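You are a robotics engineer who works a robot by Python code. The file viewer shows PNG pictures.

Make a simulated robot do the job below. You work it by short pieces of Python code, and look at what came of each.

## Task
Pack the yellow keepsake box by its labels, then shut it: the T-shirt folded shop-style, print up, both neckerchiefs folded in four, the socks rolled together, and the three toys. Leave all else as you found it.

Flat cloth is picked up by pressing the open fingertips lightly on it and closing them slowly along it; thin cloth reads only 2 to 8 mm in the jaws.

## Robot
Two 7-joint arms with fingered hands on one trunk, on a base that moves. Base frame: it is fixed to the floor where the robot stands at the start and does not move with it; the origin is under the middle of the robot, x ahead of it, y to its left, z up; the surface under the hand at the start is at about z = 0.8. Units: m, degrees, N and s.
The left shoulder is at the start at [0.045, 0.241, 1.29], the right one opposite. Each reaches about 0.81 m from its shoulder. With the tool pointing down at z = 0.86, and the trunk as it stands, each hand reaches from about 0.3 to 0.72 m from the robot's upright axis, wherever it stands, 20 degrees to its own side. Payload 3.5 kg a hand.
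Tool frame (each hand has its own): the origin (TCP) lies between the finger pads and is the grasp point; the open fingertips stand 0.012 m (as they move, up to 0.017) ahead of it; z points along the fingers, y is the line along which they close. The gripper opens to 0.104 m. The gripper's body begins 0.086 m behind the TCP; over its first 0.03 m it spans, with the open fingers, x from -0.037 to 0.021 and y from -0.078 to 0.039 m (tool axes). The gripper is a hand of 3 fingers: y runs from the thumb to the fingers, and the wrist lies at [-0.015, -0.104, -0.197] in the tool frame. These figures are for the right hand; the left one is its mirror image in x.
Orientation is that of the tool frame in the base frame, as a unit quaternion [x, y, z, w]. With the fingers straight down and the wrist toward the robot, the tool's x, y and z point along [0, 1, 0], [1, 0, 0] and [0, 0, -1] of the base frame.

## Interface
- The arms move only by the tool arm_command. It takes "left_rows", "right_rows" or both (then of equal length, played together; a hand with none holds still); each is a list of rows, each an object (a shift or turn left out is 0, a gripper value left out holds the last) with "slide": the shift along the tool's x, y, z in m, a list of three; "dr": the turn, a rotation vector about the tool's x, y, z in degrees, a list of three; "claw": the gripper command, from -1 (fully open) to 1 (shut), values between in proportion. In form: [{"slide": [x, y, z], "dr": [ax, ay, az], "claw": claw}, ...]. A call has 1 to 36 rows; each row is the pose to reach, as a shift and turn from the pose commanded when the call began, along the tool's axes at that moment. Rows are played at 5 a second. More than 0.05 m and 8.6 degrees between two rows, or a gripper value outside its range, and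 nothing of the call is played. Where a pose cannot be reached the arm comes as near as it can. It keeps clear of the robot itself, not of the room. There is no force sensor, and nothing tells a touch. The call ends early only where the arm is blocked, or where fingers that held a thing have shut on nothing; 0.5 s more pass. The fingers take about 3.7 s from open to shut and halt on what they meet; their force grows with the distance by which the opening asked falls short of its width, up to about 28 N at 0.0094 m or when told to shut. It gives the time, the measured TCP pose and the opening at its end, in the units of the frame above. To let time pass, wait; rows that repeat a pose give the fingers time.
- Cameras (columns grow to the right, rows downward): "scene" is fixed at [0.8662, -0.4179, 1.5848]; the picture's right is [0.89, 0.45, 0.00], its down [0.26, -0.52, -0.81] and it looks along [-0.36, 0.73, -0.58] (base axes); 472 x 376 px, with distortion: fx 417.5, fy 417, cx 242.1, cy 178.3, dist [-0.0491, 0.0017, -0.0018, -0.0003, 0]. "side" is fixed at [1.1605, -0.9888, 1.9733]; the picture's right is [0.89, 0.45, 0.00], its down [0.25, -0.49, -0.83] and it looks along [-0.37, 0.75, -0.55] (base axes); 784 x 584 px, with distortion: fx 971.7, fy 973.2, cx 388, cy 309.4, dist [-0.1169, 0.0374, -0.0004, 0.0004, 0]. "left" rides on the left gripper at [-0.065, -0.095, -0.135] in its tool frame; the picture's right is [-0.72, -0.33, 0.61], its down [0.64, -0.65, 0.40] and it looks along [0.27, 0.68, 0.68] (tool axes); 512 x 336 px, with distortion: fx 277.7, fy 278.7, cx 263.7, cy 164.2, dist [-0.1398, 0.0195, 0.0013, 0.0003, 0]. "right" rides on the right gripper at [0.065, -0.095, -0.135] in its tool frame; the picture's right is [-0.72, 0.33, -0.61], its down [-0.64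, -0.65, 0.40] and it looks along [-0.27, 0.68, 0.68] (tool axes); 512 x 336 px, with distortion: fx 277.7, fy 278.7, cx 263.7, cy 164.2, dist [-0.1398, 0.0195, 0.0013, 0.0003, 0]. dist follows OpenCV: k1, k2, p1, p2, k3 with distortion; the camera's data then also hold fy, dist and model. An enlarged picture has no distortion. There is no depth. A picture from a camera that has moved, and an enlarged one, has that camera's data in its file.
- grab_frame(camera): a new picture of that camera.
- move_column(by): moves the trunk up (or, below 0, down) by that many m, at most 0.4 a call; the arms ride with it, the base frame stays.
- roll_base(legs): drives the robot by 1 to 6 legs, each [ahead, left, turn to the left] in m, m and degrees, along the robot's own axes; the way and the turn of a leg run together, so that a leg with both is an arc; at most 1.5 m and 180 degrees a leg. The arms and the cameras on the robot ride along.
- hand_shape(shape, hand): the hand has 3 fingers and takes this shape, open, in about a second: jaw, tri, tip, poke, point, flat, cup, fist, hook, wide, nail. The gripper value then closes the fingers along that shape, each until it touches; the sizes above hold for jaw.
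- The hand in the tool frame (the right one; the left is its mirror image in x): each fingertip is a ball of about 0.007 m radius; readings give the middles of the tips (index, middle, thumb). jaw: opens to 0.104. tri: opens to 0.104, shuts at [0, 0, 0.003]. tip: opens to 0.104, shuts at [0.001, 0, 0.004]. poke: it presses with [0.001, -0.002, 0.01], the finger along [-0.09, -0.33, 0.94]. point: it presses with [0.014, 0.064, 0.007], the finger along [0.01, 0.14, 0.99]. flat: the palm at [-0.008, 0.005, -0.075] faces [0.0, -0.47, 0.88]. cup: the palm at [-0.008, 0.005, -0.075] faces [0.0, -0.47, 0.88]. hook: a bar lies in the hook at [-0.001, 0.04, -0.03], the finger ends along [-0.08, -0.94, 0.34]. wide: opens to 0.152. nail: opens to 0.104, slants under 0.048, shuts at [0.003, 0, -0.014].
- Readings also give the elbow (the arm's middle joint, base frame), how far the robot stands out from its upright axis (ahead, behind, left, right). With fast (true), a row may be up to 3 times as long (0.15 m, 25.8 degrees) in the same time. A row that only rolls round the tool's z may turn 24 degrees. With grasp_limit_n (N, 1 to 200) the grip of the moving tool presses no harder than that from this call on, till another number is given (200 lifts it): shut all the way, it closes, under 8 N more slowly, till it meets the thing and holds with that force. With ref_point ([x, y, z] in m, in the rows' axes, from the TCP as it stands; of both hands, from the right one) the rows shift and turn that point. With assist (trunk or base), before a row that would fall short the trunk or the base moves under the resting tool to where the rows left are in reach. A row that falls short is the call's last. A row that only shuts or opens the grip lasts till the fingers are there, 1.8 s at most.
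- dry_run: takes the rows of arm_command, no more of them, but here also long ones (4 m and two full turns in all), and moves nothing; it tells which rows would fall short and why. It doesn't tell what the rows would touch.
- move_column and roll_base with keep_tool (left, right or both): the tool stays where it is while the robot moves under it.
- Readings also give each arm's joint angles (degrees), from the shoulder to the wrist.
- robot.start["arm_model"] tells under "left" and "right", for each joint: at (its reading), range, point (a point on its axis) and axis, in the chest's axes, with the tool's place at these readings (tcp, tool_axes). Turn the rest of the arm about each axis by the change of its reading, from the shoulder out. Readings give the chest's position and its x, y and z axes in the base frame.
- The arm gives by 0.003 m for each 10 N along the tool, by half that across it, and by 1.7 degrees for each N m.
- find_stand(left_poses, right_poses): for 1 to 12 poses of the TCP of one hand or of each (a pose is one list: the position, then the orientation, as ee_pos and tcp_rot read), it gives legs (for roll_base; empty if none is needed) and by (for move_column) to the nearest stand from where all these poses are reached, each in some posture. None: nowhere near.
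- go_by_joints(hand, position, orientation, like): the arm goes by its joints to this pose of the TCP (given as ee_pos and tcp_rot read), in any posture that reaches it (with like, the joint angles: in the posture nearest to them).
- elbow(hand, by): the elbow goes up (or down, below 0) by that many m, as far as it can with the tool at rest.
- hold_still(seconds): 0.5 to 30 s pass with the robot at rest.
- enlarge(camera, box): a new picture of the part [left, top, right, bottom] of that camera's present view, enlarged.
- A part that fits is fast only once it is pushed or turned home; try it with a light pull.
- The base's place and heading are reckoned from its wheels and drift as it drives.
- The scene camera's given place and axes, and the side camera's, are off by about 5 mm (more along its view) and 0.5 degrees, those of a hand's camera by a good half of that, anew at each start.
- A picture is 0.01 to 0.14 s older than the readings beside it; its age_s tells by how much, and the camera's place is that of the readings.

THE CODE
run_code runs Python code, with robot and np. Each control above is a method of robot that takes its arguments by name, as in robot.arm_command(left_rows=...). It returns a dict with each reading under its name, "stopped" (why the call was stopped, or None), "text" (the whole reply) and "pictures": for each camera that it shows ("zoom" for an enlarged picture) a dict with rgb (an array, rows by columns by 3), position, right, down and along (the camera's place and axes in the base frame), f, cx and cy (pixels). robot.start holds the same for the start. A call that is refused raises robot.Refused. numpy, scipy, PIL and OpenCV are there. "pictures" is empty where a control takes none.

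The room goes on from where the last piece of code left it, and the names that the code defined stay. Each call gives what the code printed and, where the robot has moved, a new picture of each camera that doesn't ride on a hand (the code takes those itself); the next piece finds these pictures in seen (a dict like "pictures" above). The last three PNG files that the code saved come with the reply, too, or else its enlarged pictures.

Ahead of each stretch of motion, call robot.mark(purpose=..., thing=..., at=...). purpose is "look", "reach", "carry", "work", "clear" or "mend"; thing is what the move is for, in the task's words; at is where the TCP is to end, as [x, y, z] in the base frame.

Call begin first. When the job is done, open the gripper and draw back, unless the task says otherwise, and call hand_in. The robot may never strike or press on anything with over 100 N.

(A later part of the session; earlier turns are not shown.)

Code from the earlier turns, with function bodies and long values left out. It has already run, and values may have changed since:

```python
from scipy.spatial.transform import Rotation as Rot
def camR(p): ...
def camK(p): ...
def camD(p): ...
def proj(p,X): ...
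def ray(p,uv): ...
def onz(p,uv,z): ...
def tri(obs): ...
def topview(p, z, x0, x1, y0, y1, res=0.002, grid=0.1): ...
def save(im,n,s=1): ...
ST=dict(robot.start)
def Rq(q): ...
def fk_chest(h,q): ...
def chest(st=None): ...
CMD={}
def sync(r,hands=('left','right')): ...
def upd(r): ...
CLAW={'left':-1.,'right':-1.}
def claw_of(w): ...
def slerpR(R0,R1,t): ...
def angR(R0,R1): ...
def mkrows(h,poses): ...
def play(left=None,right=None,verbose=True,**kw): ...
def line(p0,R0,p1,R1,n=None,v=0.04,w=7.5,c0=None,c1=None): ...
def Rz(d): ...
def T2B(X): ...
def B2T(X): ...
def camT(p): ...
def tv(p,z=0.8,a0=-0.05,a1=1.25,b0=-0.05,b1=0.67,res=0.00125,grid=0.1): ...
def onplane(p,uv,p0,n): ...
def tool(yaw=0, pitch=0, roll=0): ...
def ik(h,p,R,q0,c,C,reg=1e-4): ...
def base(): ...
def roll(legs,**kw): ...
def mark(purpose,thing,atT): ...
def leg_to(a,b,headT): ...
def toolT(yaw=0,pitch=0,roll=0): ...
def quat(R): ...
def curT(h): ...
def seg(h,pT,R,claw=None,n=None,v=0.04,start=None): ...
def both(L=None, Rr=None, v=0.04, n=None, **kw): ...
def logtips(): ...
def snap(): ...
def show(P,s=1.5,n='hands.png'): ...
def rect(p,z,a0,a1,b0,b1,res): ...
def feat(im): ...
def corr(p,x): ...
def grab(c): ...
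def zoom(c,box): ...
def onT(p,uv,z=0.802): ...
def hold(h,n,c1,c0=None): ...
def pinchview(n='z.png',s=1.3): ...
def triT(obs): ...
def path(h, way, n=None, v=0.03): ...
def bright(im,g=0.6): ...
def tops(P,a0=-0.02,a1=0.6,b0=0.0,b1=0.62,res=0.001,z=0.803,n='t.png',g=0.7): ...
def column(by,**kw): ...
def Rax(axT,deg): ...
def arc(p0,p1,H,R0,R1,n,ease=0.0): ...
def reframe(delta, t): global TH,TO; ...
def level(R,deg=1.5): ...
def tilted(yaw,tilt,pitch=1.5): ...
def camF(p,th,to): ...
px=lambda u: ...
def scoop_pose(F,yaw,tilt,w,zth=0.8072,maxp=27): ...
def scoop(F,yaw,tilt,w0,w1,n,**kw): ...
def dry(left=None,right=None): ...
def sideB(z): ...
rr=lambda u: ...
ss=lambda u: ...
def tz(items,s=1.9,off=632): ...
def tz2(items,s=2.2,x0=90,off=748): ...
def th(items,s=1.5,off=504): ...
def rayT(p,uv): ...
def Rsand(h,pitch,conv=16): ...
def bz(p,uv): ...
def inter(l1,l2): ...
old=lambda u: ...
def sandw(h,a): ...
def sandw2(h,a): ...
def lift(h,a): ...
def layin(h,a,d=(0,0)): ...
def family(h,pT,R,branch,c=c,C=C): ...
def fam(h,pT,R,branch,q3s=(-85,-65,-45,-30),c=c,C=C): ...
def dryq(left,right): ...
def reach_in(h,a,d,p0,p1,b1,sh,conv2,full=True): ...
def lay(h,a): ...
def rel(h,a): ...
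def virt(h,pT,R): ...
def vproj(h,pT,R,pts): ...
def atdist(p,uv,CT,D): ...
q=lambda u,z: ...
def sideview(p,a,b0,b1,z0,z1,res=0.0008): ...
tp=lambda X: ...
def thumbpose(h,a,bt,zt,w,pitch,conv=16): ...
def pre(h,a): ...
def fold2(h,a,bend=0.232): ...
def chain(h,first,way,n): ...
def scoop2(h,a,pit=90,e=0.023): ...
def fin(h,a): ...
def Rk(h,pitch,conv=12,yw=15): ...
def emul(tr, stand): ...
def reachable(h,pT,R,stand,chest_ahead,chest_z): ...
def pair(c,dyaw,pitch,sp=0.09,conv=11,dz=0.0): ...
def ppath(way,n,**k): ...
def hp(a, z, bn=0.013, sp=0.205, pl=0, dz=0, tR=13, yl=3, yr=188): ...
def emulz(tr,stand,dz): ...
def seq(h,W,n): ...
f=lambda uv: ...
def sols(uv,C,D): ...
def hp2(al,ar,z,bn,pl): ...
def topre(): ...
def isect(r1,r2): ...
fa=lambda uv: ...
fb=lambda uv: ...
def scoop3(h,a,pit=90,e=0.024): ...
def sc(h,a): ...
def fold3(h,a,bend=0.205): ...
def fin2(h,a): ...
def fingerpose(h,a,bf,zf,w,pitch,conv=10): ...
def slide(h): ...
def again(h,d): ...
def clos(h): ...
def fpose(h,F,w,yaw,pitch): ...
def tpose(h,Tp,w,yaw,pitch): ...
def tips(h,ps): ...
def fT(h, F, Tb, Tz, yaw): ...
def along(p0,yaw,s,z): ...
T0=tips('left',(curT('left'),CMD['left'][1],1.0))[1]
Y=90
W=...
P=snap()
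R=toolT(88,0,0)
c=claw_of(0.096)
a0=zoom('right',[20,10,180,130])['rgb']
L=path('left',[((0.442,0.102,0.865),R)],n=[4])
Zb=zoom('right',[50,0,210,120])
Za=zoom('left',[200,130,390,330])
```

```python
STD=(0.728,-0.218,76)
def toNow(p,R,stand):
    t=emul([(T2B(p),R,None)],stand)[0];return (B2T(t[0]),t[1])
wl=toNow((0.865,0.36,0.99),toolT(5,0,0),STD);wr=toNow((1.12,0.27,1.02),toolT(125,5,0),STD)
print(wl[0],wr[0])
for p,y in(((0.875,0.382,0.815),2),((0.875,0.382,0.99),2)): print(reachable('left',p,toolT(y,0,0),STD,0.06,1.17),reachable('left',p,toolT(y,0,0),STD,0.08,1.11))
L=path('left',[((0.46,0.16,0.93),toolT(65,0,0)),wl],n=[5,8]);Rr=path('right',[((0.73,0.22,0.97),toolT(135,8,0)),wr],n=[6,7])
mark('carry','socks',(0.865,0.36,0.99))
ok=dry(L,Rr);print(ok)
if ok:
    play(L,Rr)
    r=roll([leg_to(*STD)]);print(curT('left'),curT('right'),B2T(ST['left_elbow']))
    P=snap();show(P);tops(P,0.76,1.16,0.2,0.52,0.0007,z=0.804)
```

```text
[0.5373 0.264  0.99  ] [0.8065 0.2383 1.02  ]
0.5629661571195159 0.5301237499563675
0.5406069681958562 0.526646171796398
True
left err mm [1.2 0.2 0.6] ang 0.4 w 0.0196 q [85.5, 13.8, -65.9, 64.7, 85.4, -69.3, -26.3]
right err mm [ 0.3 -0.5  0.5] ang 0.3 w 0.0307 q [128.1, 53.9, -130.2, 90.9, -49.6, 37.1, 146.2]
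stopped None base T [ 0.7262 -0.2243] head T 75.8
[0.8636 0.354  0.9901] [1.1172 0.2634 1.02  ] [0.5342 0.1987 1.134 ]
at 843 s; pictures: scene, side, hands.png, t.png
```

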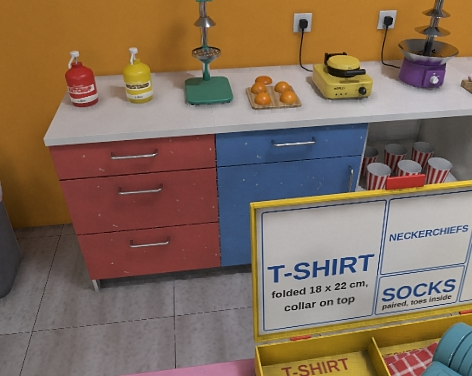

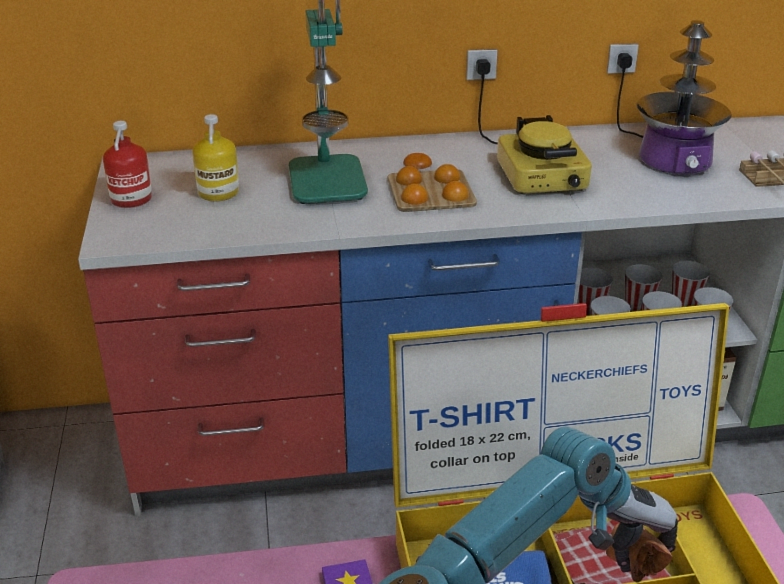

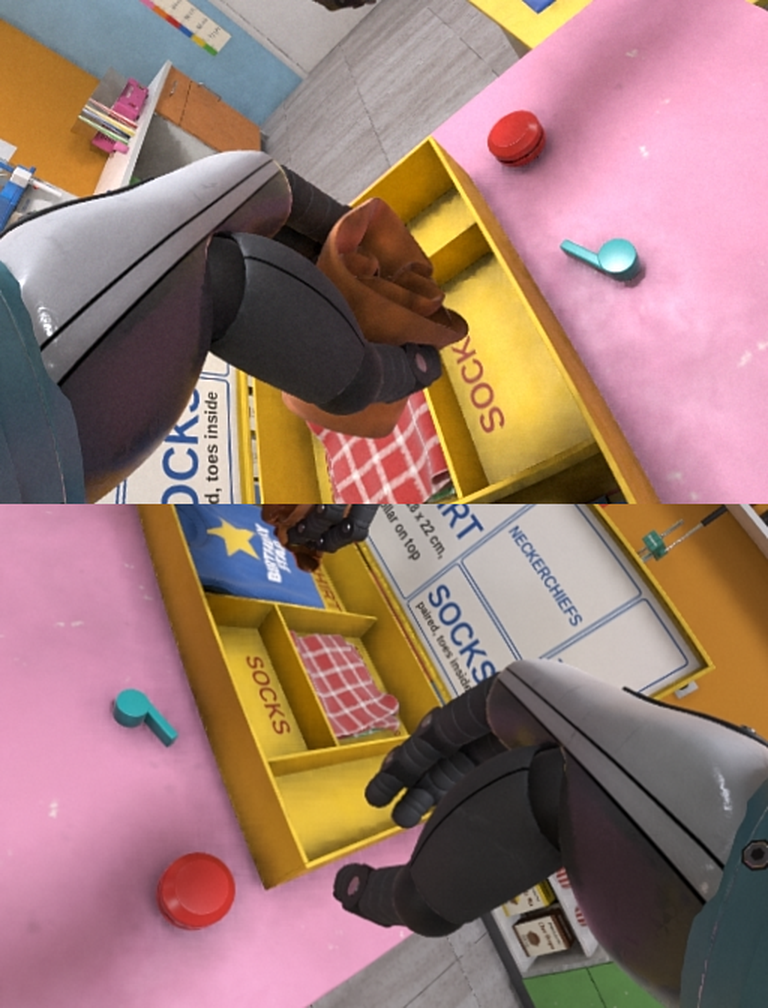

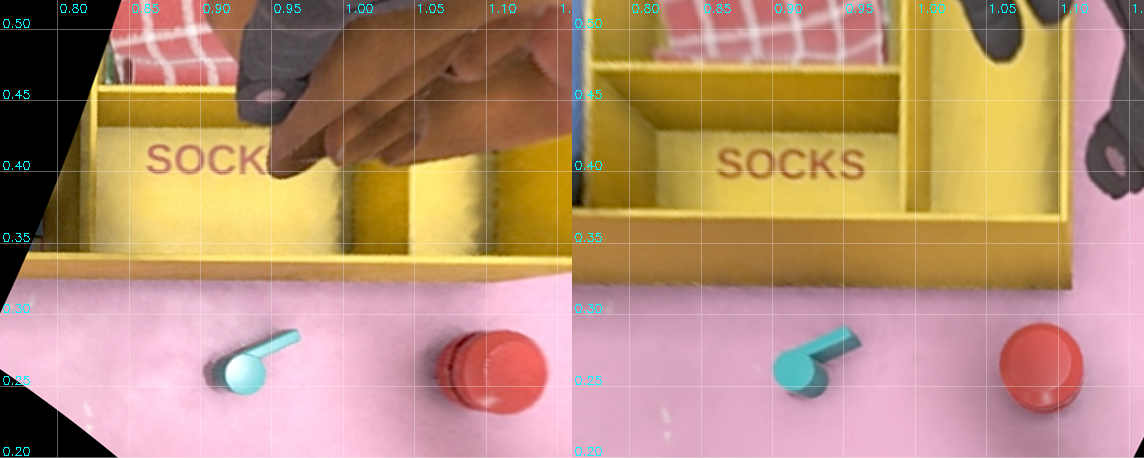

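```python
mark('carry','socks',(0.882,0.378,0.82))
r=column(-0.08);print(curT('left'),curT('right'))
R=toolT(2,0,0)
L=path('left',[((0.882,0.378,0.895),R),((0.882,0.378,0.8195),R)],n=[2,6])
if dry(L,None): play(L,None)
P=snap();show(P)
```

```text
stopped None chest [ 0.7429 -0.1496  1.1115] [-0.369   0.9042 -0.2152] [-0.205, 0.55] [0.64, 0.24, 0.35, 0.57]
[0.864  0.3534 0.9109] [1.1174 0.2629 0.9406]
left err mm [-0.7 -1.  -0.7] ang 0.1 w 0.0196 q [73.6, 4.7, -47.3, 56.8, 66.3, -72.9, -39.5]
at 849 s; pictures: scene, side, hands.png
```

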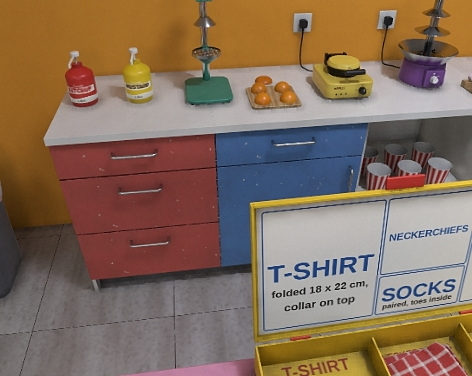

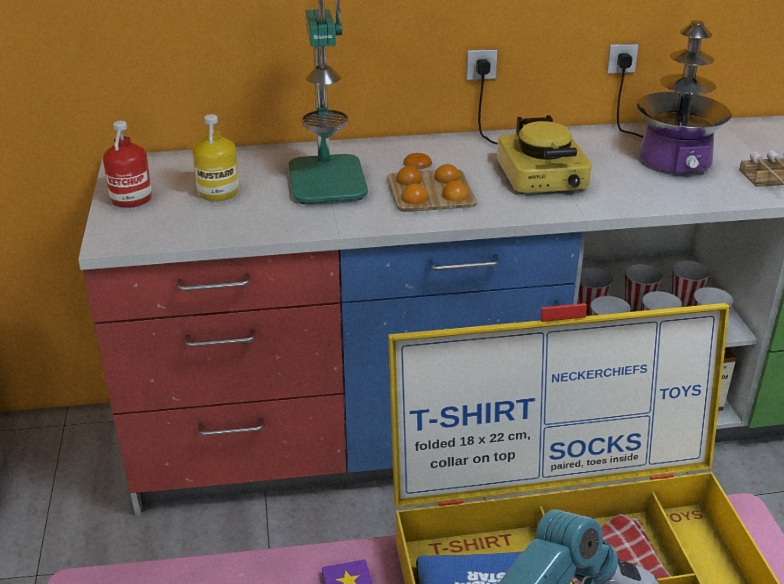

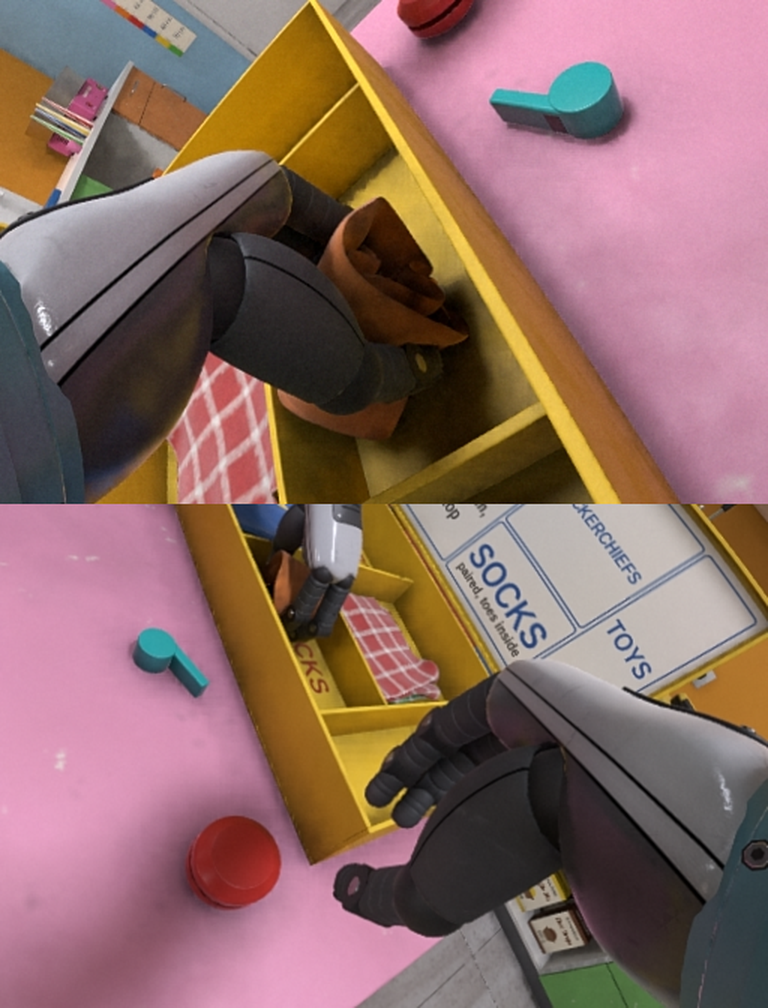

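```python
mark('clear','socks',(0.885,0.36,0.93))
c=claw_of(0.088)
L=path('left',[((0.894,0.378,0.8195),R,c)],n=[12]);L+=[L[-1]]
L+=chain('left',L,[((0.894,0.378,0.85),R,c),((0.892,0.376,0.895),R,c),((0.85,0.385,0.95),toolT(15,0,0),c)],[4,3,3])
if dry(L,None): play(L,None,grasp_limit_n=12)
P=snap();show(P)
Za=zoom('left',[230,120,430,330]);save(bright(Za['rgb'],0.6),'a.png',2)
```

```text
left err mm [-1.1 -0.3 -0.4] ang 0.2 w 0.0877 q [82.5, 11.4, -44.3, 72.8, 64.8, -84.2, -15.5]
at 856 s; pictures: scene, side, hands.png, a.png
```

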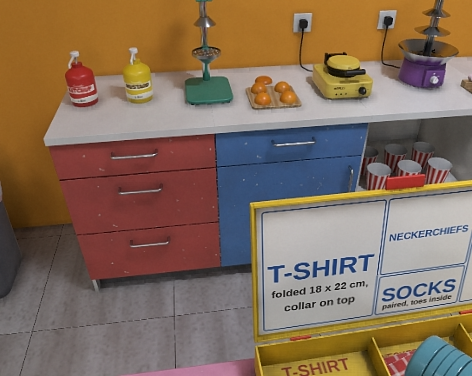

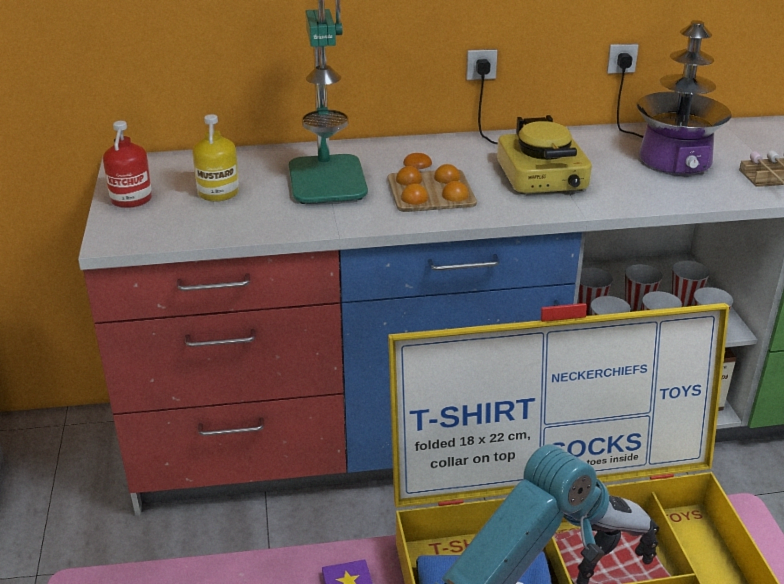

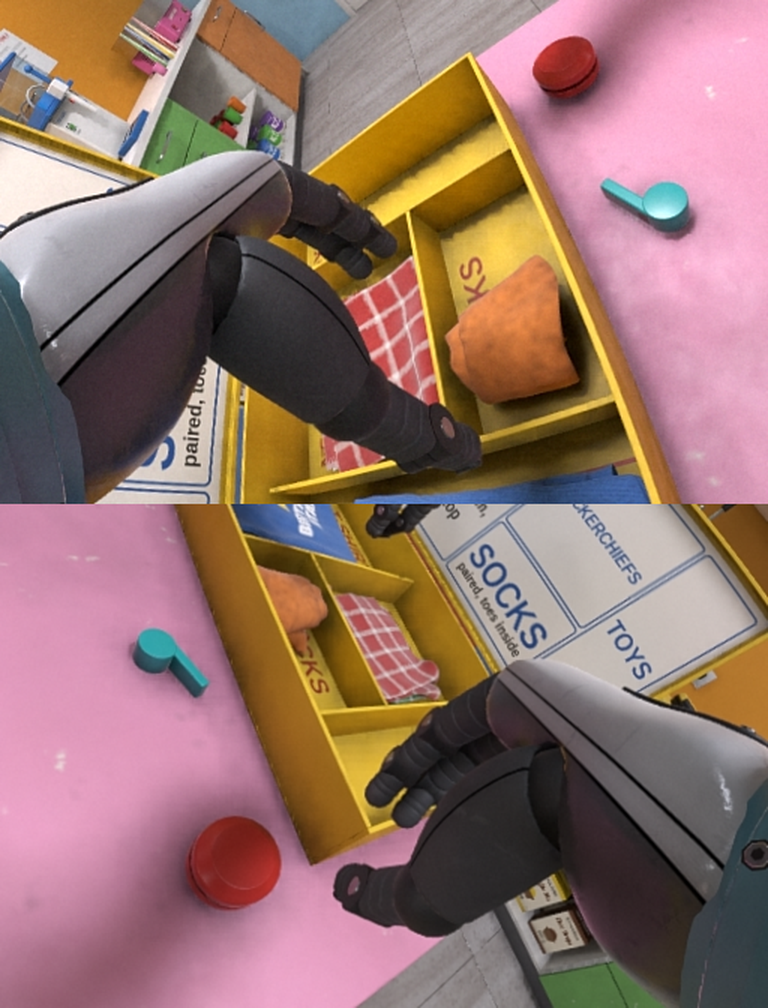

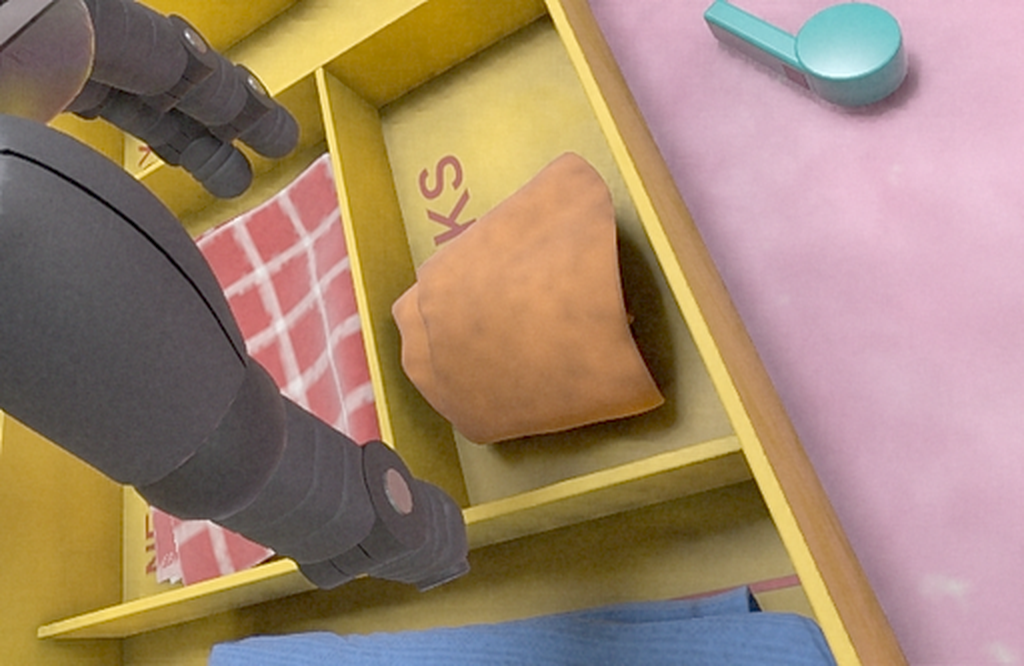

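```python
Za=zoom('left',[330,10,490,170]);Zb=zoom('right',[70,70,220,280]);save(bright(np.hstack([Za['rgb'],Zb['rgb']]),0.7),'a.png',1.5)
print(ST['right_joint angles'],B2T(ST['right_elbow']))
```

```text
[115.8, 63.6, -103.5, 98.8, -71.1, 47.0, 159.9] [ 1.2694 -0.0994  1.136 ]
at 856 s; pictures: a.png
```

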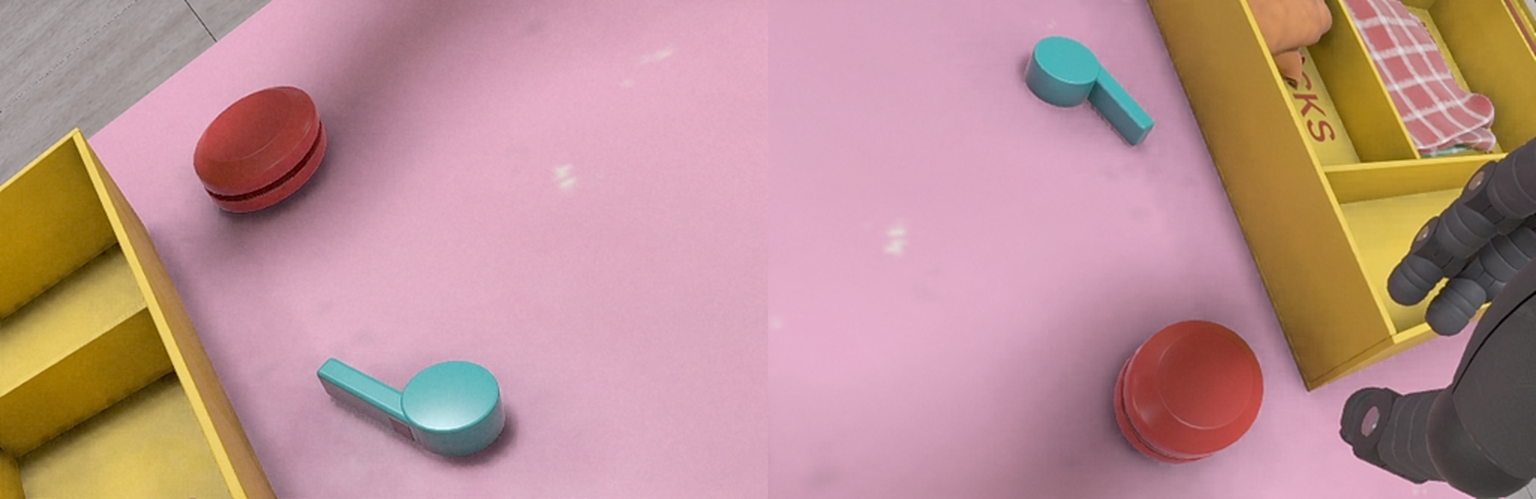

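```python
for n_,u,v in [('yoyo top',(256,130),(1205,375)),('whistle top',(450,396),(1066,60)),('mouth',(324,367),(1148,126)),('rim corner',(76,131),(1393,341)),('div',(143,308),(1325,170))]:
    X,e=triT([(Za,np.array(u)/1.5),(Zb,(np.array(v)-[768,0])/1.5)]);print(n_,X.round(4),e)
print(onT(Zb,[(np.array(v)-[768,0])/1.5 for v in((1128,400),(1262,380),(1200,321),(1185,445))],0.82))
print(onT(Zb,[(np.array(v)-[768,0])/1.5 for v in((1034,52),(1098,70))],0.82))
print(onT(Zb,[(np.array(v)-[768,0])/1.5 for v in((1310,390),)],0.80))
```

```text
yoyo top [1.0891 0.258  0.827 ] [0.0007 0.0007]
whistle top [0.9238 0.257  0.8168] [0.001 0.001]
mouth [0.96   0.2847 0.8149] [0.001 0.001]
rim corner [1.1101 0.3227 0.8708] [0.0012 0.0012]
div [1.0112 0.338  0.8512] [0.0069 0.0069]
[[1.0873 0.2304 0.82  ]
 [1.0991 0.286  0.82  ]
 [1.065  0.2689 0.82  ]
 [1.1116 0.2445 0.82  ]]
[[0.9228 0.2422 0.82  ]
 [0.9308 0.2673 0.82  ]]
[[1.1107 0.3211 0.8   ]]
at 856 s; pictures: none, as the robot has not moved
```

```python
cy=claw_of(0.072)
Rr=path('right',[((1.089,0.257,0.88),toolT(118,0,0),cy),((1.089,0.258,0.818),toolT(118,0,0),cy),((1.089,0.258,0.94),toolT(118,0,0))],n=[3,3,4])
print(dry(None,Rr))
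T=emul(chain('right',Rr,[((1.058,0.555,0.92),toolT(95,14,0)),((1.058,0.555,0.824),toolT(95,14,0)),((1.058,0.555,0.92),toolT(95,14,0)),((0.926,0.256,0.92),toolT(115,0,0)),((0.926,0.256,0.8125),toolT(115,0,0))],[4,2,2,4,2]),(0.728,-0.218,88))
print(dry(None,Rr+T))
```

```text
True
right hand would fall short: row 11, 12, 13, 14, 18, 19, 20, 21, 22, 23, 24 (row 11: joint 3, 7 at its end (1 is at the shoulder); short by 0.077 m and 14.0 degrees; another posture of the arm reaches the last pose; with assist the robot looks for a place from which the rows are in reach)
False
at 856 s; pictures: scene, side
```

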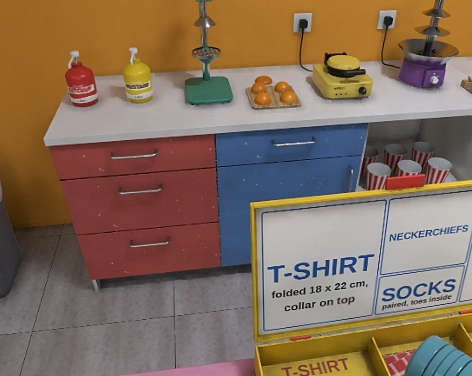

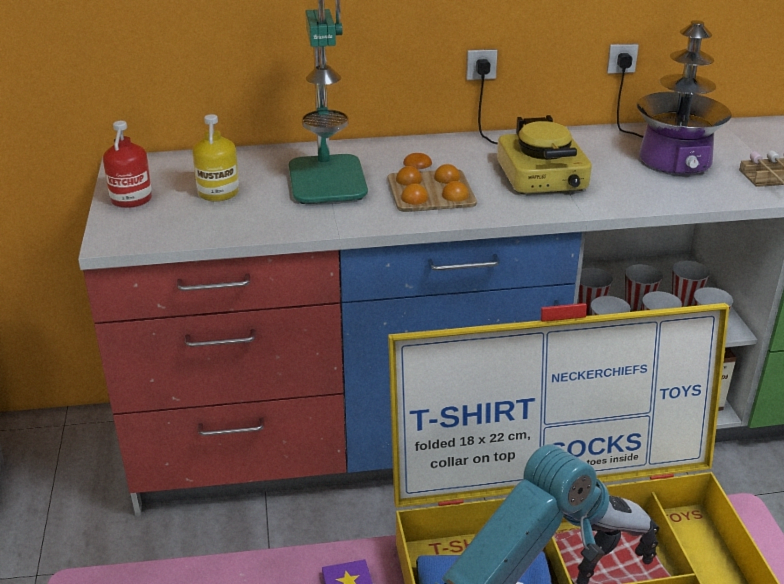

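```python
mark('reach','card game',(0.47,0.49,0.90))
c=-1.0
L=path('left',[((0.62,0.42,0.95),tilted(60,-6,0),c),((0.465,0.48,0.90),tilted(88,-10,0),c)],n=[7,5])
if dry(L,None): play(L,None)
mark('reach','yo-yo',(1.089,0.245,0.95))
try:
    r=robot.go_by_joints(hand='right',position=[float(v) for v in T2B((1.089,0.245,0.95))],orientation=[float(v) for v in Rot.from_matrix(toolT(115,0,0)).as_quat()],like=[60,32,-38,100,52,-72,15])
    upd(r);sync(r);print(r['stopped'],r['right_joint angles'],curT('right'))
except robot.Refused as e: print('refused',e)
P=snap();show(P)
A=np.hstack([tv(P['left'],z,0.40,0.60,0.42,0.62,0.0004,0.05) for z in(0.80,0.815)]);save(A,'t.png')
```

```text
left err mm [-1.4  0.5  0.8] ang 0.2 w 0.1014 q [56.7, 52.9, -21.2, 86.6, 53.6, -77.0, 25.5]
None [65.4, 48.5, -30.9, 108.8, 71.5, -86.8, 3.0] [1.089  0.2452 0.95  ]
at 863 s; pictures: scene, side, hands.png, t.png
```

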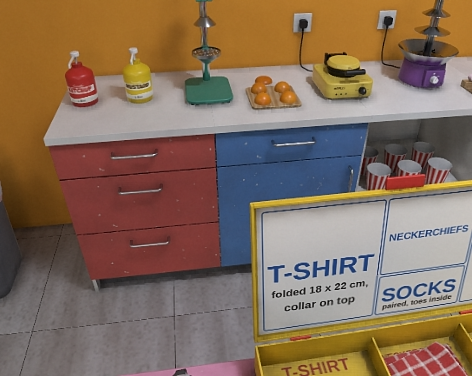

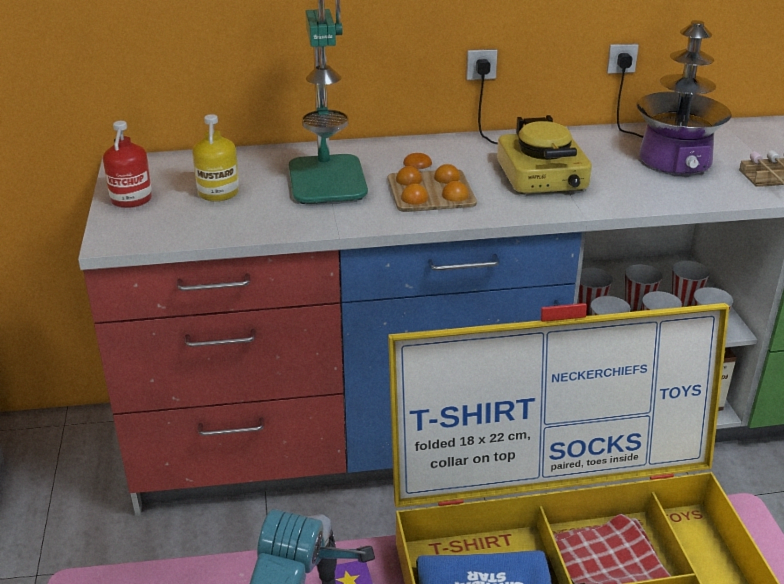

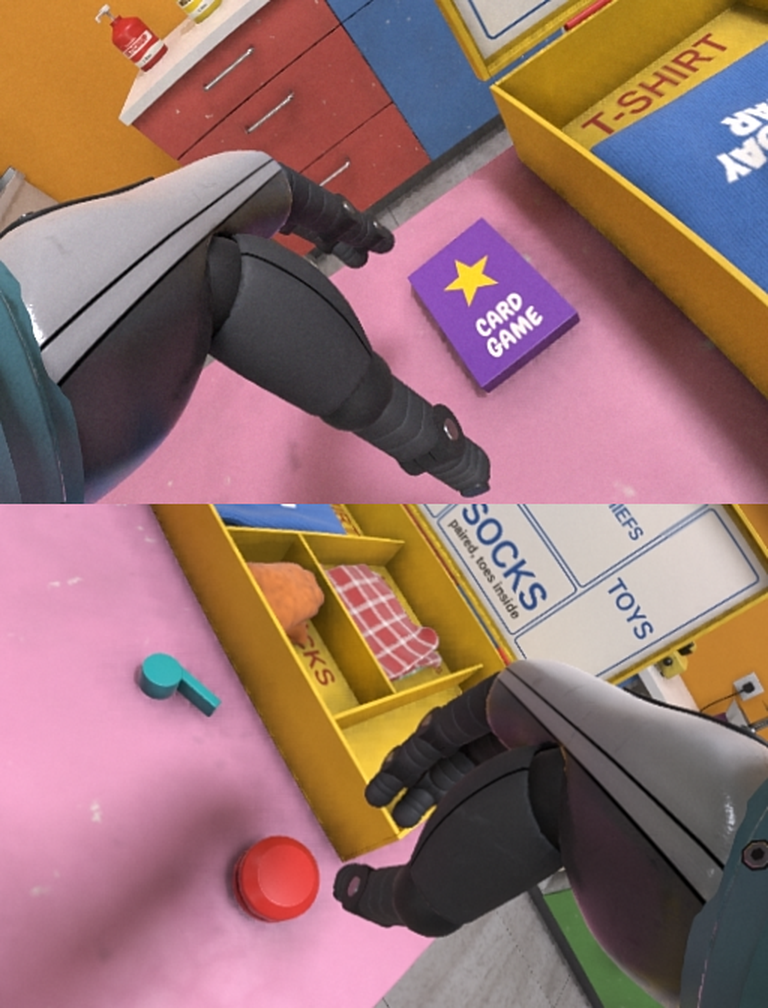

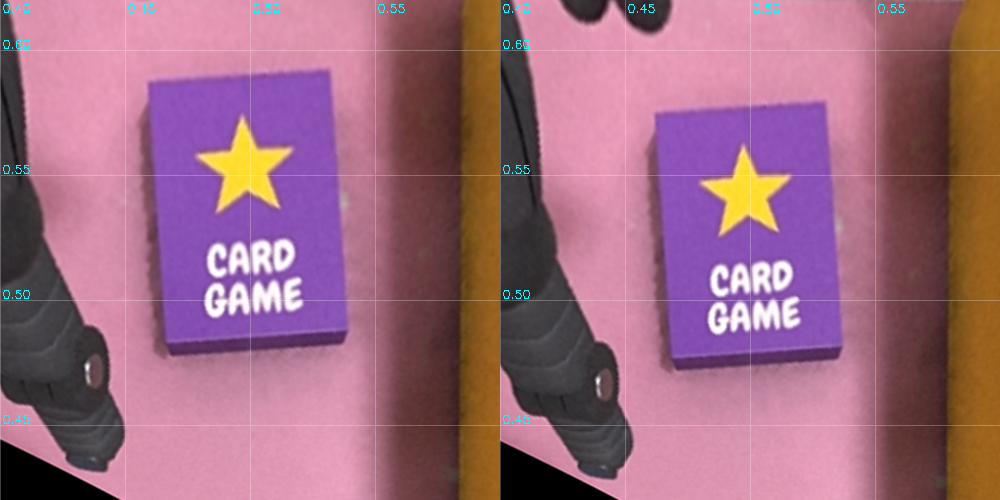

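```python
P=snap(); show(P)
print(curT('left'),curT('right'),CLAW)
```

```text
[0.464  0.4808 0.9005] [1.089  0.2452 0.95  ] {'left': np.float64(-1.0), 'right': np.float64(0.423076923076923)}
at 863 s; pictures: hands.png
```

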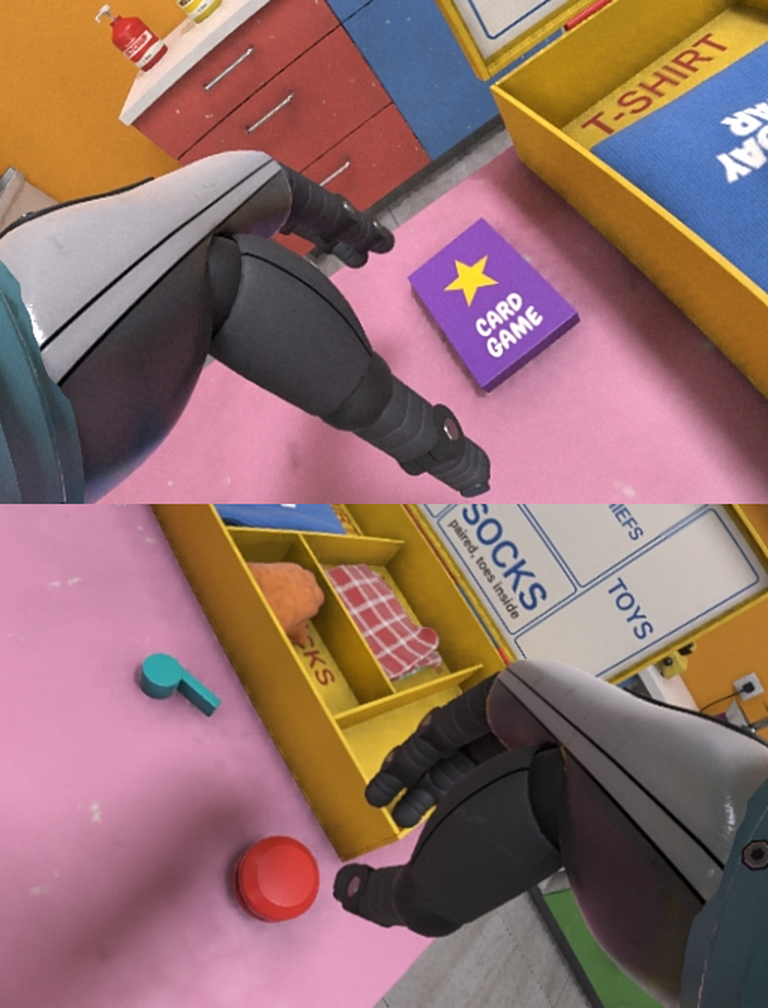

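```python
Z=zoom('left',[250,120,410,280])
```

```text
at 863 s; pictures: 1321_zoom.png
```

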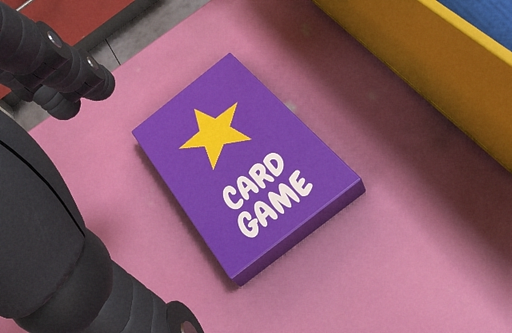

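```python
top=[(131,132),(230,53),(361,179),(233,279)];bot=[(365,192),(241,286)]
for z in (0.814,0.816,0.818,0.82):
    X=np.array([onT(Z,u,z) for u in top]);print(z,X[:,:2].round(4).tolist(),[np.linalg.norm(X[i]-X[(i+1)%4]).round(4) for i in range(4)],X.mean(0).round(4))
print([onT(Z,u,0.80).round(4) for u in bot])
print(ST['left_fingertips'],ST['right_fingertips'])
print({k:v for k,v in ST.items() if k!='text'})
```

```text
'stands out': [0.69, 0.24, 0.55, 0.54], 'chest position': [1.2322, -0.5055, 1.1107], 'chest axes': [[-0.3689, 0.9039, -0.2163], [-0.9258, -0.3779, 0.0], [-0.0818, 0.2003, 0.9763]], 'pictures': {'scene': {'position': array([ 0.8662, -0.4179,  1.5848]), 'right': array([0.8943, 0.4474, 0.    ]), 'down': array([ 0.2618, -0.5232, -0.811 ]), 'along': array([-0.3629,  0.7253, -0.585 ]), 'f': 417.5, 'cx': 242.1, 'cy': 178.3, 'fy': 417.0, 'dist': array([-0.0491,  0.0017, -0.0018, -0.0003,  0.    ]), 'model': 'radial', 'age_s': 0.107, 'rgb': array([[[147,  97,  34],
        [146,  96,  34],
        [147,  97,  35],
        ...,
        [179, 121,  45],
        [181, 123,  47],
        [184, 126,  48]],

       [[147,  97,  35],
        [144,  96,  32],
        [146,  96,  33],
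        ...,
        [179, 121,  44],
        [180, 122,  45],
        [182, 124,  47]],

       [[148,  99,  36],
        [146,  96,  34],
        [148,  98,  35],
        ...,
        [180, 121,  45],
        [179, 121,  44],
        [180, 123,  45]],

       ...,

       [[ 86,  80,  79],
        [ 87,  82,  80],
        [ 87,  85,  82],
        ...,
        [155, 129,  53],
        [136, 111,  43],
        [119,  96,  33]],

       [[ 86,  81,  78],
        [ 87,  84,  80],
        [ 84,  85,  82],
        ...,
        [168, 140,  59],
        [157, 130,  54],
        [142, 117,  45]],

       [[ 86,  82,  78],
        [ 87,  84,  80],
        [ 83,  86,  82],
        ...,
        [171, 144,  58],
        [166, 140,  59],
        [154, 128,  50]]], shape=(376, 472, 3), dtype=uint8)}, 'right': {'position': array([ 0.3593, -0.0707,  1.3747]), 'right': array([ 0.3263, -0.7201,  0.6123]), 'down': array([-0.6524, -0.6404, -0.4053]), 'along': array([ 0.6839, -0.2673, -0.6788]), 'f': 277.7, 'cx': 263.7, 'cy': 164.2, 'fy': 278.7, 'dist': array([-0.1398,  0.0195,  0.0013,  0.0003,  0.    ]), 'model': 'radial', 'age_s': 0.109, 'rgb': array([[[165, 157, 158],
        [166, 160, 161],
        [170, 163, 164],
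        ...,
        [ 70,  86,  95],
        [ 70,  86,  95],
        [ 69,  86,  95]],

       [[168, 163, 163],
        [169, 163, 163],
        [167, 160, 160],
        ...,
        [ 68,  85,  94],
        [ 69,  86,  94],
        [ 69,  87,  94]],

       [[170, 164, 165],
        [172, 165, 165],
        [169, 161, 162],
        ...,
        [ 68,  86,  94],
        [ 68,  86,  94],
        [ 68,  86,  93]],

       ...,

       [[228, 226, 230],
        [145, 144, 147],
        [ 88,  86,  91],
        ...,
        [ 43,  50,  51],
        [ 44,  51,  52],
        [ 46,  53,  54]],

       [[255, 255, 255],
        [255, 255, 255],
        [177, 174, 178],
        ...,
        [ 42,  50,  50],
        [ 43,  51,  51],
        [ 46,  53,  54]],

       [[255, 255, 255],
        [255, 255, 255],
        [255, 255, 255],
        ...,
        [ 43,  50,  51],
        [ 42,  51,  51],
        [ 44,  52,  53]]], shape=(336, 512, 3), dtype=uint8)}, 'left': {'position': array([0.39  , 0.232 , 1.3272]), 'right': array([-0.3244, -0.7203, -0.6131]), 'down': array([-0.6568,  0.638 , -0.4021]), 'along': array([ 0.6807,  0.2722, -0.6801]), 'f': 277.7, 'cx': 263.7, 'cy': 164.2, 'fy': 278.7, 'dist': array([-0.1398,  0.0195,  0.0013,  0.0003,  0.    ]), 'model': 'radial', 'age_s': 0.093, 'rgb': array([[[188, 180, 175],
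        [179, 171, 168],
        [178, 172, 168],
        ...,
        [ 84, 118, 184],
        [ 85, 121, 188],
        [ 84, 118, 186]],

       [[180, 171, 166],
        [177, 170, 166],
        [175, 169, 164],
        ...,
        [ 89, 122, 187],
        [ 83, 119, 186],
        [ 83, 118, 185]],

       [[175, 168, 163],
        [175, 170, 165],
        [165, 160, 155],
        ...,
        [ 87, 122, 187],
        [ 83, 119, 184],
        [ 82, 118, 184]],

       ...,

       [[ 47,  66,  67],
        [ 48,  65,  67],
        [ 49,  67,  70],
        ...,
        [150, 137, 140],
        [149, 137, 140],
        [151, 137, 140]],

       [[ 48,  67,  66],
        [ 52,  70,  71],
        [ 49,  66,  69],
        ...,
        [149, 137, 139],
        [148, 137, 140],
        [135, 123, 125]],

       [[ 48,  66,  66],
        [ 48,  67,  69],
        [ 46,  64,  67],
        ...,
        [148, 137, 138],
        [147, 136, 136],
        [103,  93,  93]]], shape=(336, 512, 3), dtype=uint8)}, 'side': {'position': array([ 1.1605, -0.9888,  1.9733]), 'right': array([0.8946, 0.4469, 0.    ]), 'down': array([ 0.2461, -0.4926, -0.8347]), 'along': array([-0.3731,  0.7467, -0.5507]), 'f': 971.7, 'cx': 388.0, 'cy': 309.4, 'fy': 973.2, 'dist': array([-0.1169,  0.0374, -0.0004,  0.0004,  0.    ]), 'model': 'radial', 'age_s': 0.08, 'rgb': array([[[145, 102,  36],
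        [145, 100,  36],
        [145,  97,  39],
        ...,
        [146, 100,  32],
        [148, 102,  35],
        [149, 102,  39]],

       [[143,  96,  32],
        [147, 101,  39],
        [141,  97,  36],
        ...,
        [148, 103,  34],
        [148, 103,  37],
        [145,  98,  36]],

       [[141,  98,  32],
        [141,  96,  33],
        [140,  98,  34],
        ...,
        [149, 105,  37],
        [149, 105,  39],
        [147, 102,  39]],

       ...,

       [[ 78,  77,  76],
        [ 81,  80,  79],
        [ 81,  79,  78],
        ...,
        [199, 143, 175],
        [194, 139, 174],
        [195, 139, 176]],

       [[ 83,  81,  83],
        [ 84,  81,  82],
        [ 82,  80,  79],
        ...,
        [198, 145, 172],
        [196, 142, 176],
        [196, 141, 174]],

       [[ 85,  84,  87],
        [ 83,  79,  82],
        [ 82,  79,  78],
        ...,
        [196, 144, 169],
        [199, 145, 179],
        [203, 148, 182]]], shape=(584, 784, 3), dtype=uint8)}}, 'arm_model': {'left': {'at': [69.92, 56.33, -38.62, 115.91, 61.7, -98.41, 43.2], 'range': [[-66.0, 170.0], [-23.0, 147.0], [-147.0, 147.0], [2.0, 144.0], [-164.0, 164.0], [-115.0, 115.0], [-172.0, 172.0]], 'point': [[0.02, 0.1735, 0.0], [0.02, 0.2405, 0.0], [0.0671, 0.3158, -0.0172], [0.1988, 0.4816, -0.0414], [0.262, 0.4386, 0.0125], [0.3477, 0.3109, 0.1229], [0.3837, 0.3109, 0.0813]], 'axis': [[0.0, -1.0, 0.0], [0.3433, 0.0, 0.9392], [-0.5208, -0.8322, 0.1903], [0.3965, -0.4332, -0.8094], [-0.4525, 0.6749, -0.5829], [-0.5153, -0.7314, -0.4468], [-0.6538, -0.0016, 0.7567]], 'slides': [False, False, False, False, False, False, False], 'tcp': [0.4651, 0.296, -0.0669], 'tool_axes': [[-0.0038, 1.0, -0.0011], [0.9978, 0.0038, 0.0668], [0.0668, -0.0009, -0.9978]]}, 'right': {'at':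 [108.18, 39.55, -76.15, 117.72, -105.98, 97.03, -104.92], 'range': [[-66.0, 170.0], [-23.0, 147.0], [-147.0, 147.0], [2.0, 144.0], [-164.0, 164.0], [-115.0, 115.0], [-172.0, 172.0]], 'point': [[0.02, -0.1735, 0.0], [0.02, -0.2405, 0.0], [0.0863, -0.2981, 0.0218], [0.2557, -0.4111, 0.0846], [0.2912, -0.3318, 0.1195], [0.3127, -0.1503, 0.1688], [0.3487, -0.1503, 0.1273]], 'axis': [[0.0, -1.0, 0.0], [0.312, 0.0, -0.9501], [0.7325, -0.6368, 0.2406], [-0.4478, -0.1845, 0.8749], [0.1132, 0.9589, 0.2602], [-0.7294, 0.258, -0.6336], [0.6558, -0.0001, -0.755]], 'slides': [False, False, False, False, False, False, False], 'tcp': [0.4305, -0.1352, -0.0207], 'tool_axes': [[0.0005, 1.0, 0.0003], [0.9976, -0.0006, 0.0694], [0.0694, 0.0002, -0.9976]]}}, "right joints allow a turn about the tool's z of": [10.0, -80.0], "left joints allow a turn about the tool's z of": [70.0, -110.0], 'stopped in row 7 (left hand)': 'the held thing left the tool; the commanded pose is now the measured one', 'cut short': 'leg 2', 'right hand out of reach, approached as far as the arm can': "row 1 (row 1: the arm would meet the robot's body; short by 0.029 m and 0.0 degrees)", 'stopped in row 4 (left hand)': 'the held thing left the tool; the commanded pose is now the measured one', 'stopped in row 3 (left hand)': 'the held thing left the tool; the commanded pose is now the measured one', 'stopped in row 1 (right hand)': 'the held thing left the tool; the commanded pose is now the measured one'}
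at 863 s; pictures: none, as the robot has not moved
```

```python
for z in (0.814,0.816,0.818,0.82):
    X=np.array([onT(Z,u,z) for u in top]);print(z,X[:,:2].round(4).tolist(),[np.linalg.norm(X[i]-X[(i+1)%4]).round(4) for i in range(4)],X.mean(0).round(4))
print([onT(Z,u,0.80).round(4) for u in bot])
print(ST['left_fingertips'],ST['right_fingertips'])
print(ST['text'])
```

```text
0.814 [[[0.4614, 0.5746, 0.814]], [[0.5302, 0.5791, 0.814]], [[0.537, 0.4816, 0.814]], [[0.4692, 0.4763, 0.814]]] [np.float64(0.0689), np.float64(0.0977), np.float64(0.068), np.float64(0.0987)] [[0.4994 0.5279 0.814 ]]
0.816 [[[0.4618, 0.573, 0.816]], [[0.53, 0.5774, 0.816]], [[0.5367, 0.4808, 0.816]], [[0.4695, 0.4755, 0.816]]] [np.float64(0.0683), np.float64(0.0969), np.float64(0.0674), np.float64(0.0978)] [[0.4995 0.5266 0.816 ]]
0.818 [[[0.4622, 0.5713, 0.818]], [[0.5297, 0.5757, 0.818]], [[0.5364, 0.4799, 0.818]], [[0.4698, 0.4747, 0.818]]] [np.float64(0.0677), np.float64(0.096), np.float64(0.0668), np.float64(0.0969)] [[0.4995 0.5254 0.818 ]]
0.82 [[[0.4625, 0.5696, 0.82]], [[0.5295, 0.574, 0.82]], [[0.5361, 0.4791, 0.82]], [[0.4701, 0.4739, 0.82]]] [np.float64(0.0671), np.float64(0.0952), np.float64(0.0662), np.float64(0.0961)] [[0.4995 0.5241 0.82  ]]
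[array([[0.5365, 0.4818, 0.8   ]]), array([[0.4686, 0.4773, 0.8   ]])]
[[-0.006, 0.0543, 0.0038], [0.0112, 0.0587, 0.0045], [-0.0013, -0.0602, 0.002]] [[0.0062, 0.0225, 0.0036], [-0.0113, 0.0219, 0.0029], [-0.0001, -0.0226, 0.0028]]
clock: 862.7
left_ee_pos: [0.6344, -0.1632, 0.9005]
left_tcp_rot: [-0.292, 0.952, 0.026, 0.083]
left_gripper_width: 0.1014
left_shape: jaw
left_fingertips: [[-0.006, 0.0543, 0.0038], [0.0112, 0.0587, 0.0045], [-0.0013, -0.0602, 0.002]]
left_joint angles: [56.7, 52.9, -21.1, 86.7, 53.6, -76.9, 25.4]
left_elbow: [0.728, -0.527, 0.989]
right_ee_pos: [1.2776, 0.0169, 0.95]
right_tcp_rot: [-0.509, 0.861, 0.001, 0.0]
right_gripper_width: 0.0307
right_shape: jaw
right_fingertips: [[0.0062, 0.0225, 0.0036], [-0.0113, 0.0219, 0.0029], [-0.0001, -0.0226, 0.0028]]
right_joint angles: [65.4, 48.5, -30.9, 108.8, 71.5, -86.8, 3.0]
right_elbow: [1.579, -0.146, 0.999]
trunk travel left (down, up): [-0.205, 0.55]
robot x, y, heading: [1.2631, -0.5762, 112.1]
stands out: [0.69, 0.24, 0.55, 0.54]
chest position: [1.2322, -0.5055, 1.1107]
chest axes: [[-0.3689, 0.9039, -0.2163], [-0.9258, -0.3779, 0.0], [-0.0818, 0.2003, 0.9763]]
at 863 s; pictures: none, as the robot has not moved
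```

```python
S=robot.grab_frame(camera='side')['pictures']['side'];save(S['rgb'],'side.png',1.3)
for hd in (58,62,66,70,75.8):
    for bb in (0.39,0.41):
        print(hd,bb,[round(reachable('left',(1.058,bb,0.812),tilted(90,t,p),(0.726,-0.224,hd),0.08,1.11),3) for t,p in((-10,0),(-15,0),(-20,0),(-10,5))])
for hd in (75.8,80,84,88):
    print('R',hd,[round(reachable('right',(1.058,bb,0.824),toolT(95,p,0),(0.726,-0.224,hd),0.08,1.11),3) for bb,p in((0.555,14),(0.555,5),(0.5,10),(0.45,5),(0.38,0))])
```

```text
58 0.39 [np.float64(0.537), np.float64(0.525), np.float64(0.514), np.float64(0.531)]
58 0.41 [np.float64(0.548), np.float64(0.536), np.float64(0.525), np.float64(0.542)]
62 0.39 [np.float64(0.555), np.float64(0.543), np.float64(0.531), np.float64(0.549)]
62 0.41 [np.float64(0.566), np.float64(0.554), np.float64(0.543), np.float64(0.56)]
66 0.39 [np.float64(0.573), np.float64(0.56), np.float64(0.549), np.float64(0.567)]
66 0.41 [np.float64(0.584), np.float64(0.572), np.float64(0.561), np.float64(0.578)]
70 0.39 [np.float64(0.59), np.float64(0.578), np.float64(0.567), np.float64(0.584)]
70 0.41 [np.float64(0.602), np.float64(0.59), np.float64(0.579), np.float64(0.595)]
75.8 0.39 [np.float64(0.615), np.float64(0.603), np.float64(0.592), np.float64(0.609)]
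75.8 0.41 [np.float64(0.627), np.float64(0.615), np.float64(0.604), np.float64(0.62)]
R 75.8 [np.float64(0.615), np.float64(0.638), np.float64(0.571), np.float64(0.536), np.float64(0.482)]
R 80 [np.float64(0.597), np.float64(0.62), np.float64(0.554), np.float64(0.518), np.float64(0.465)]
R 84 [np.float64(0.581), np.float64(0.604), np.float64(0.538), np.float64(0.502), np.float64(0.449)]
R 88 [np.float64(0.566), np.float64(0.588), np.float64(0.522), np.float64(0.487), np.float64(0.434)]
at 863 s; pictures: side.png
```

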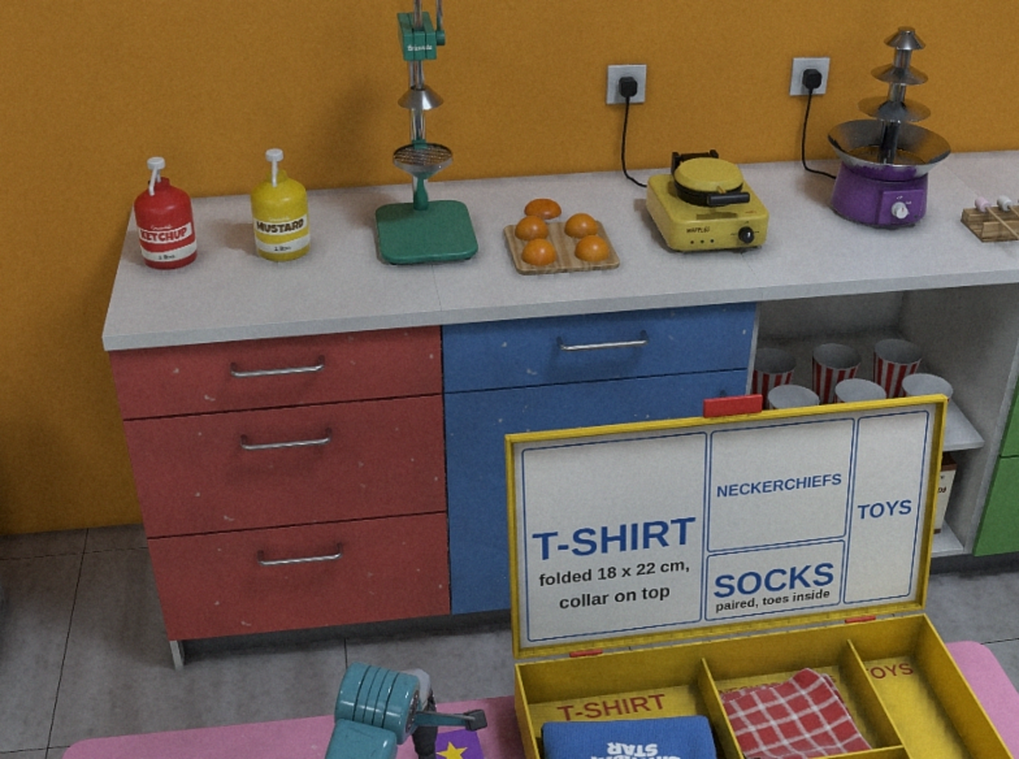

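```python
import os,glob
fs=sorted(glob.glob('*.png'),key=os.path.getmtime);print(os.getcwd(),len(fs));print([f for f in fs if 'zoom' not in f][-80:])
g=[k for k,v in globals().items() if isinstance(v,dict) and ('rgb' in v or ('left' in v and isinstance(v['left'],dict) and 'rgb' in v['left']))];print(g)
print(B2T(ST['right_elbow']),B2T(ST['left_elbow']))
```

```text
/workdir/runs/start0 21
['left.png', 't_right.png', 't_side.png', 't_left.png', 'side_z.png', 'right_z.png', 'right.png', 'floor.png', 't0.png', 'z2.png', 'z3.png', 'h0.png', 't1.png', 'z0.png', 'z1.png', 'z.png', 'b.png', 'a.png', 't.png', 'hands.png', 'side.png']
['P0', 'a', 'P1', 'P2', 'P3', 'P4', 'P5', 'P', 'cam', 'Zl', 'Za', 'Zb', 'Ppk', 'C3', 's0', 'z1', 'z2', 'Zs', 'S', 'Z1', 'Z2', 'z0', 'ZA1', 'ZB1', 'Zr', 'Z0a', 'Z0b', 'PA', 'Z', 'Zc']
[ 1.2355 -0.0645  0.999 ] [0.3241 0.1322 0.989 ]
at 863 s; pictures: none, as the robot has not moved
```

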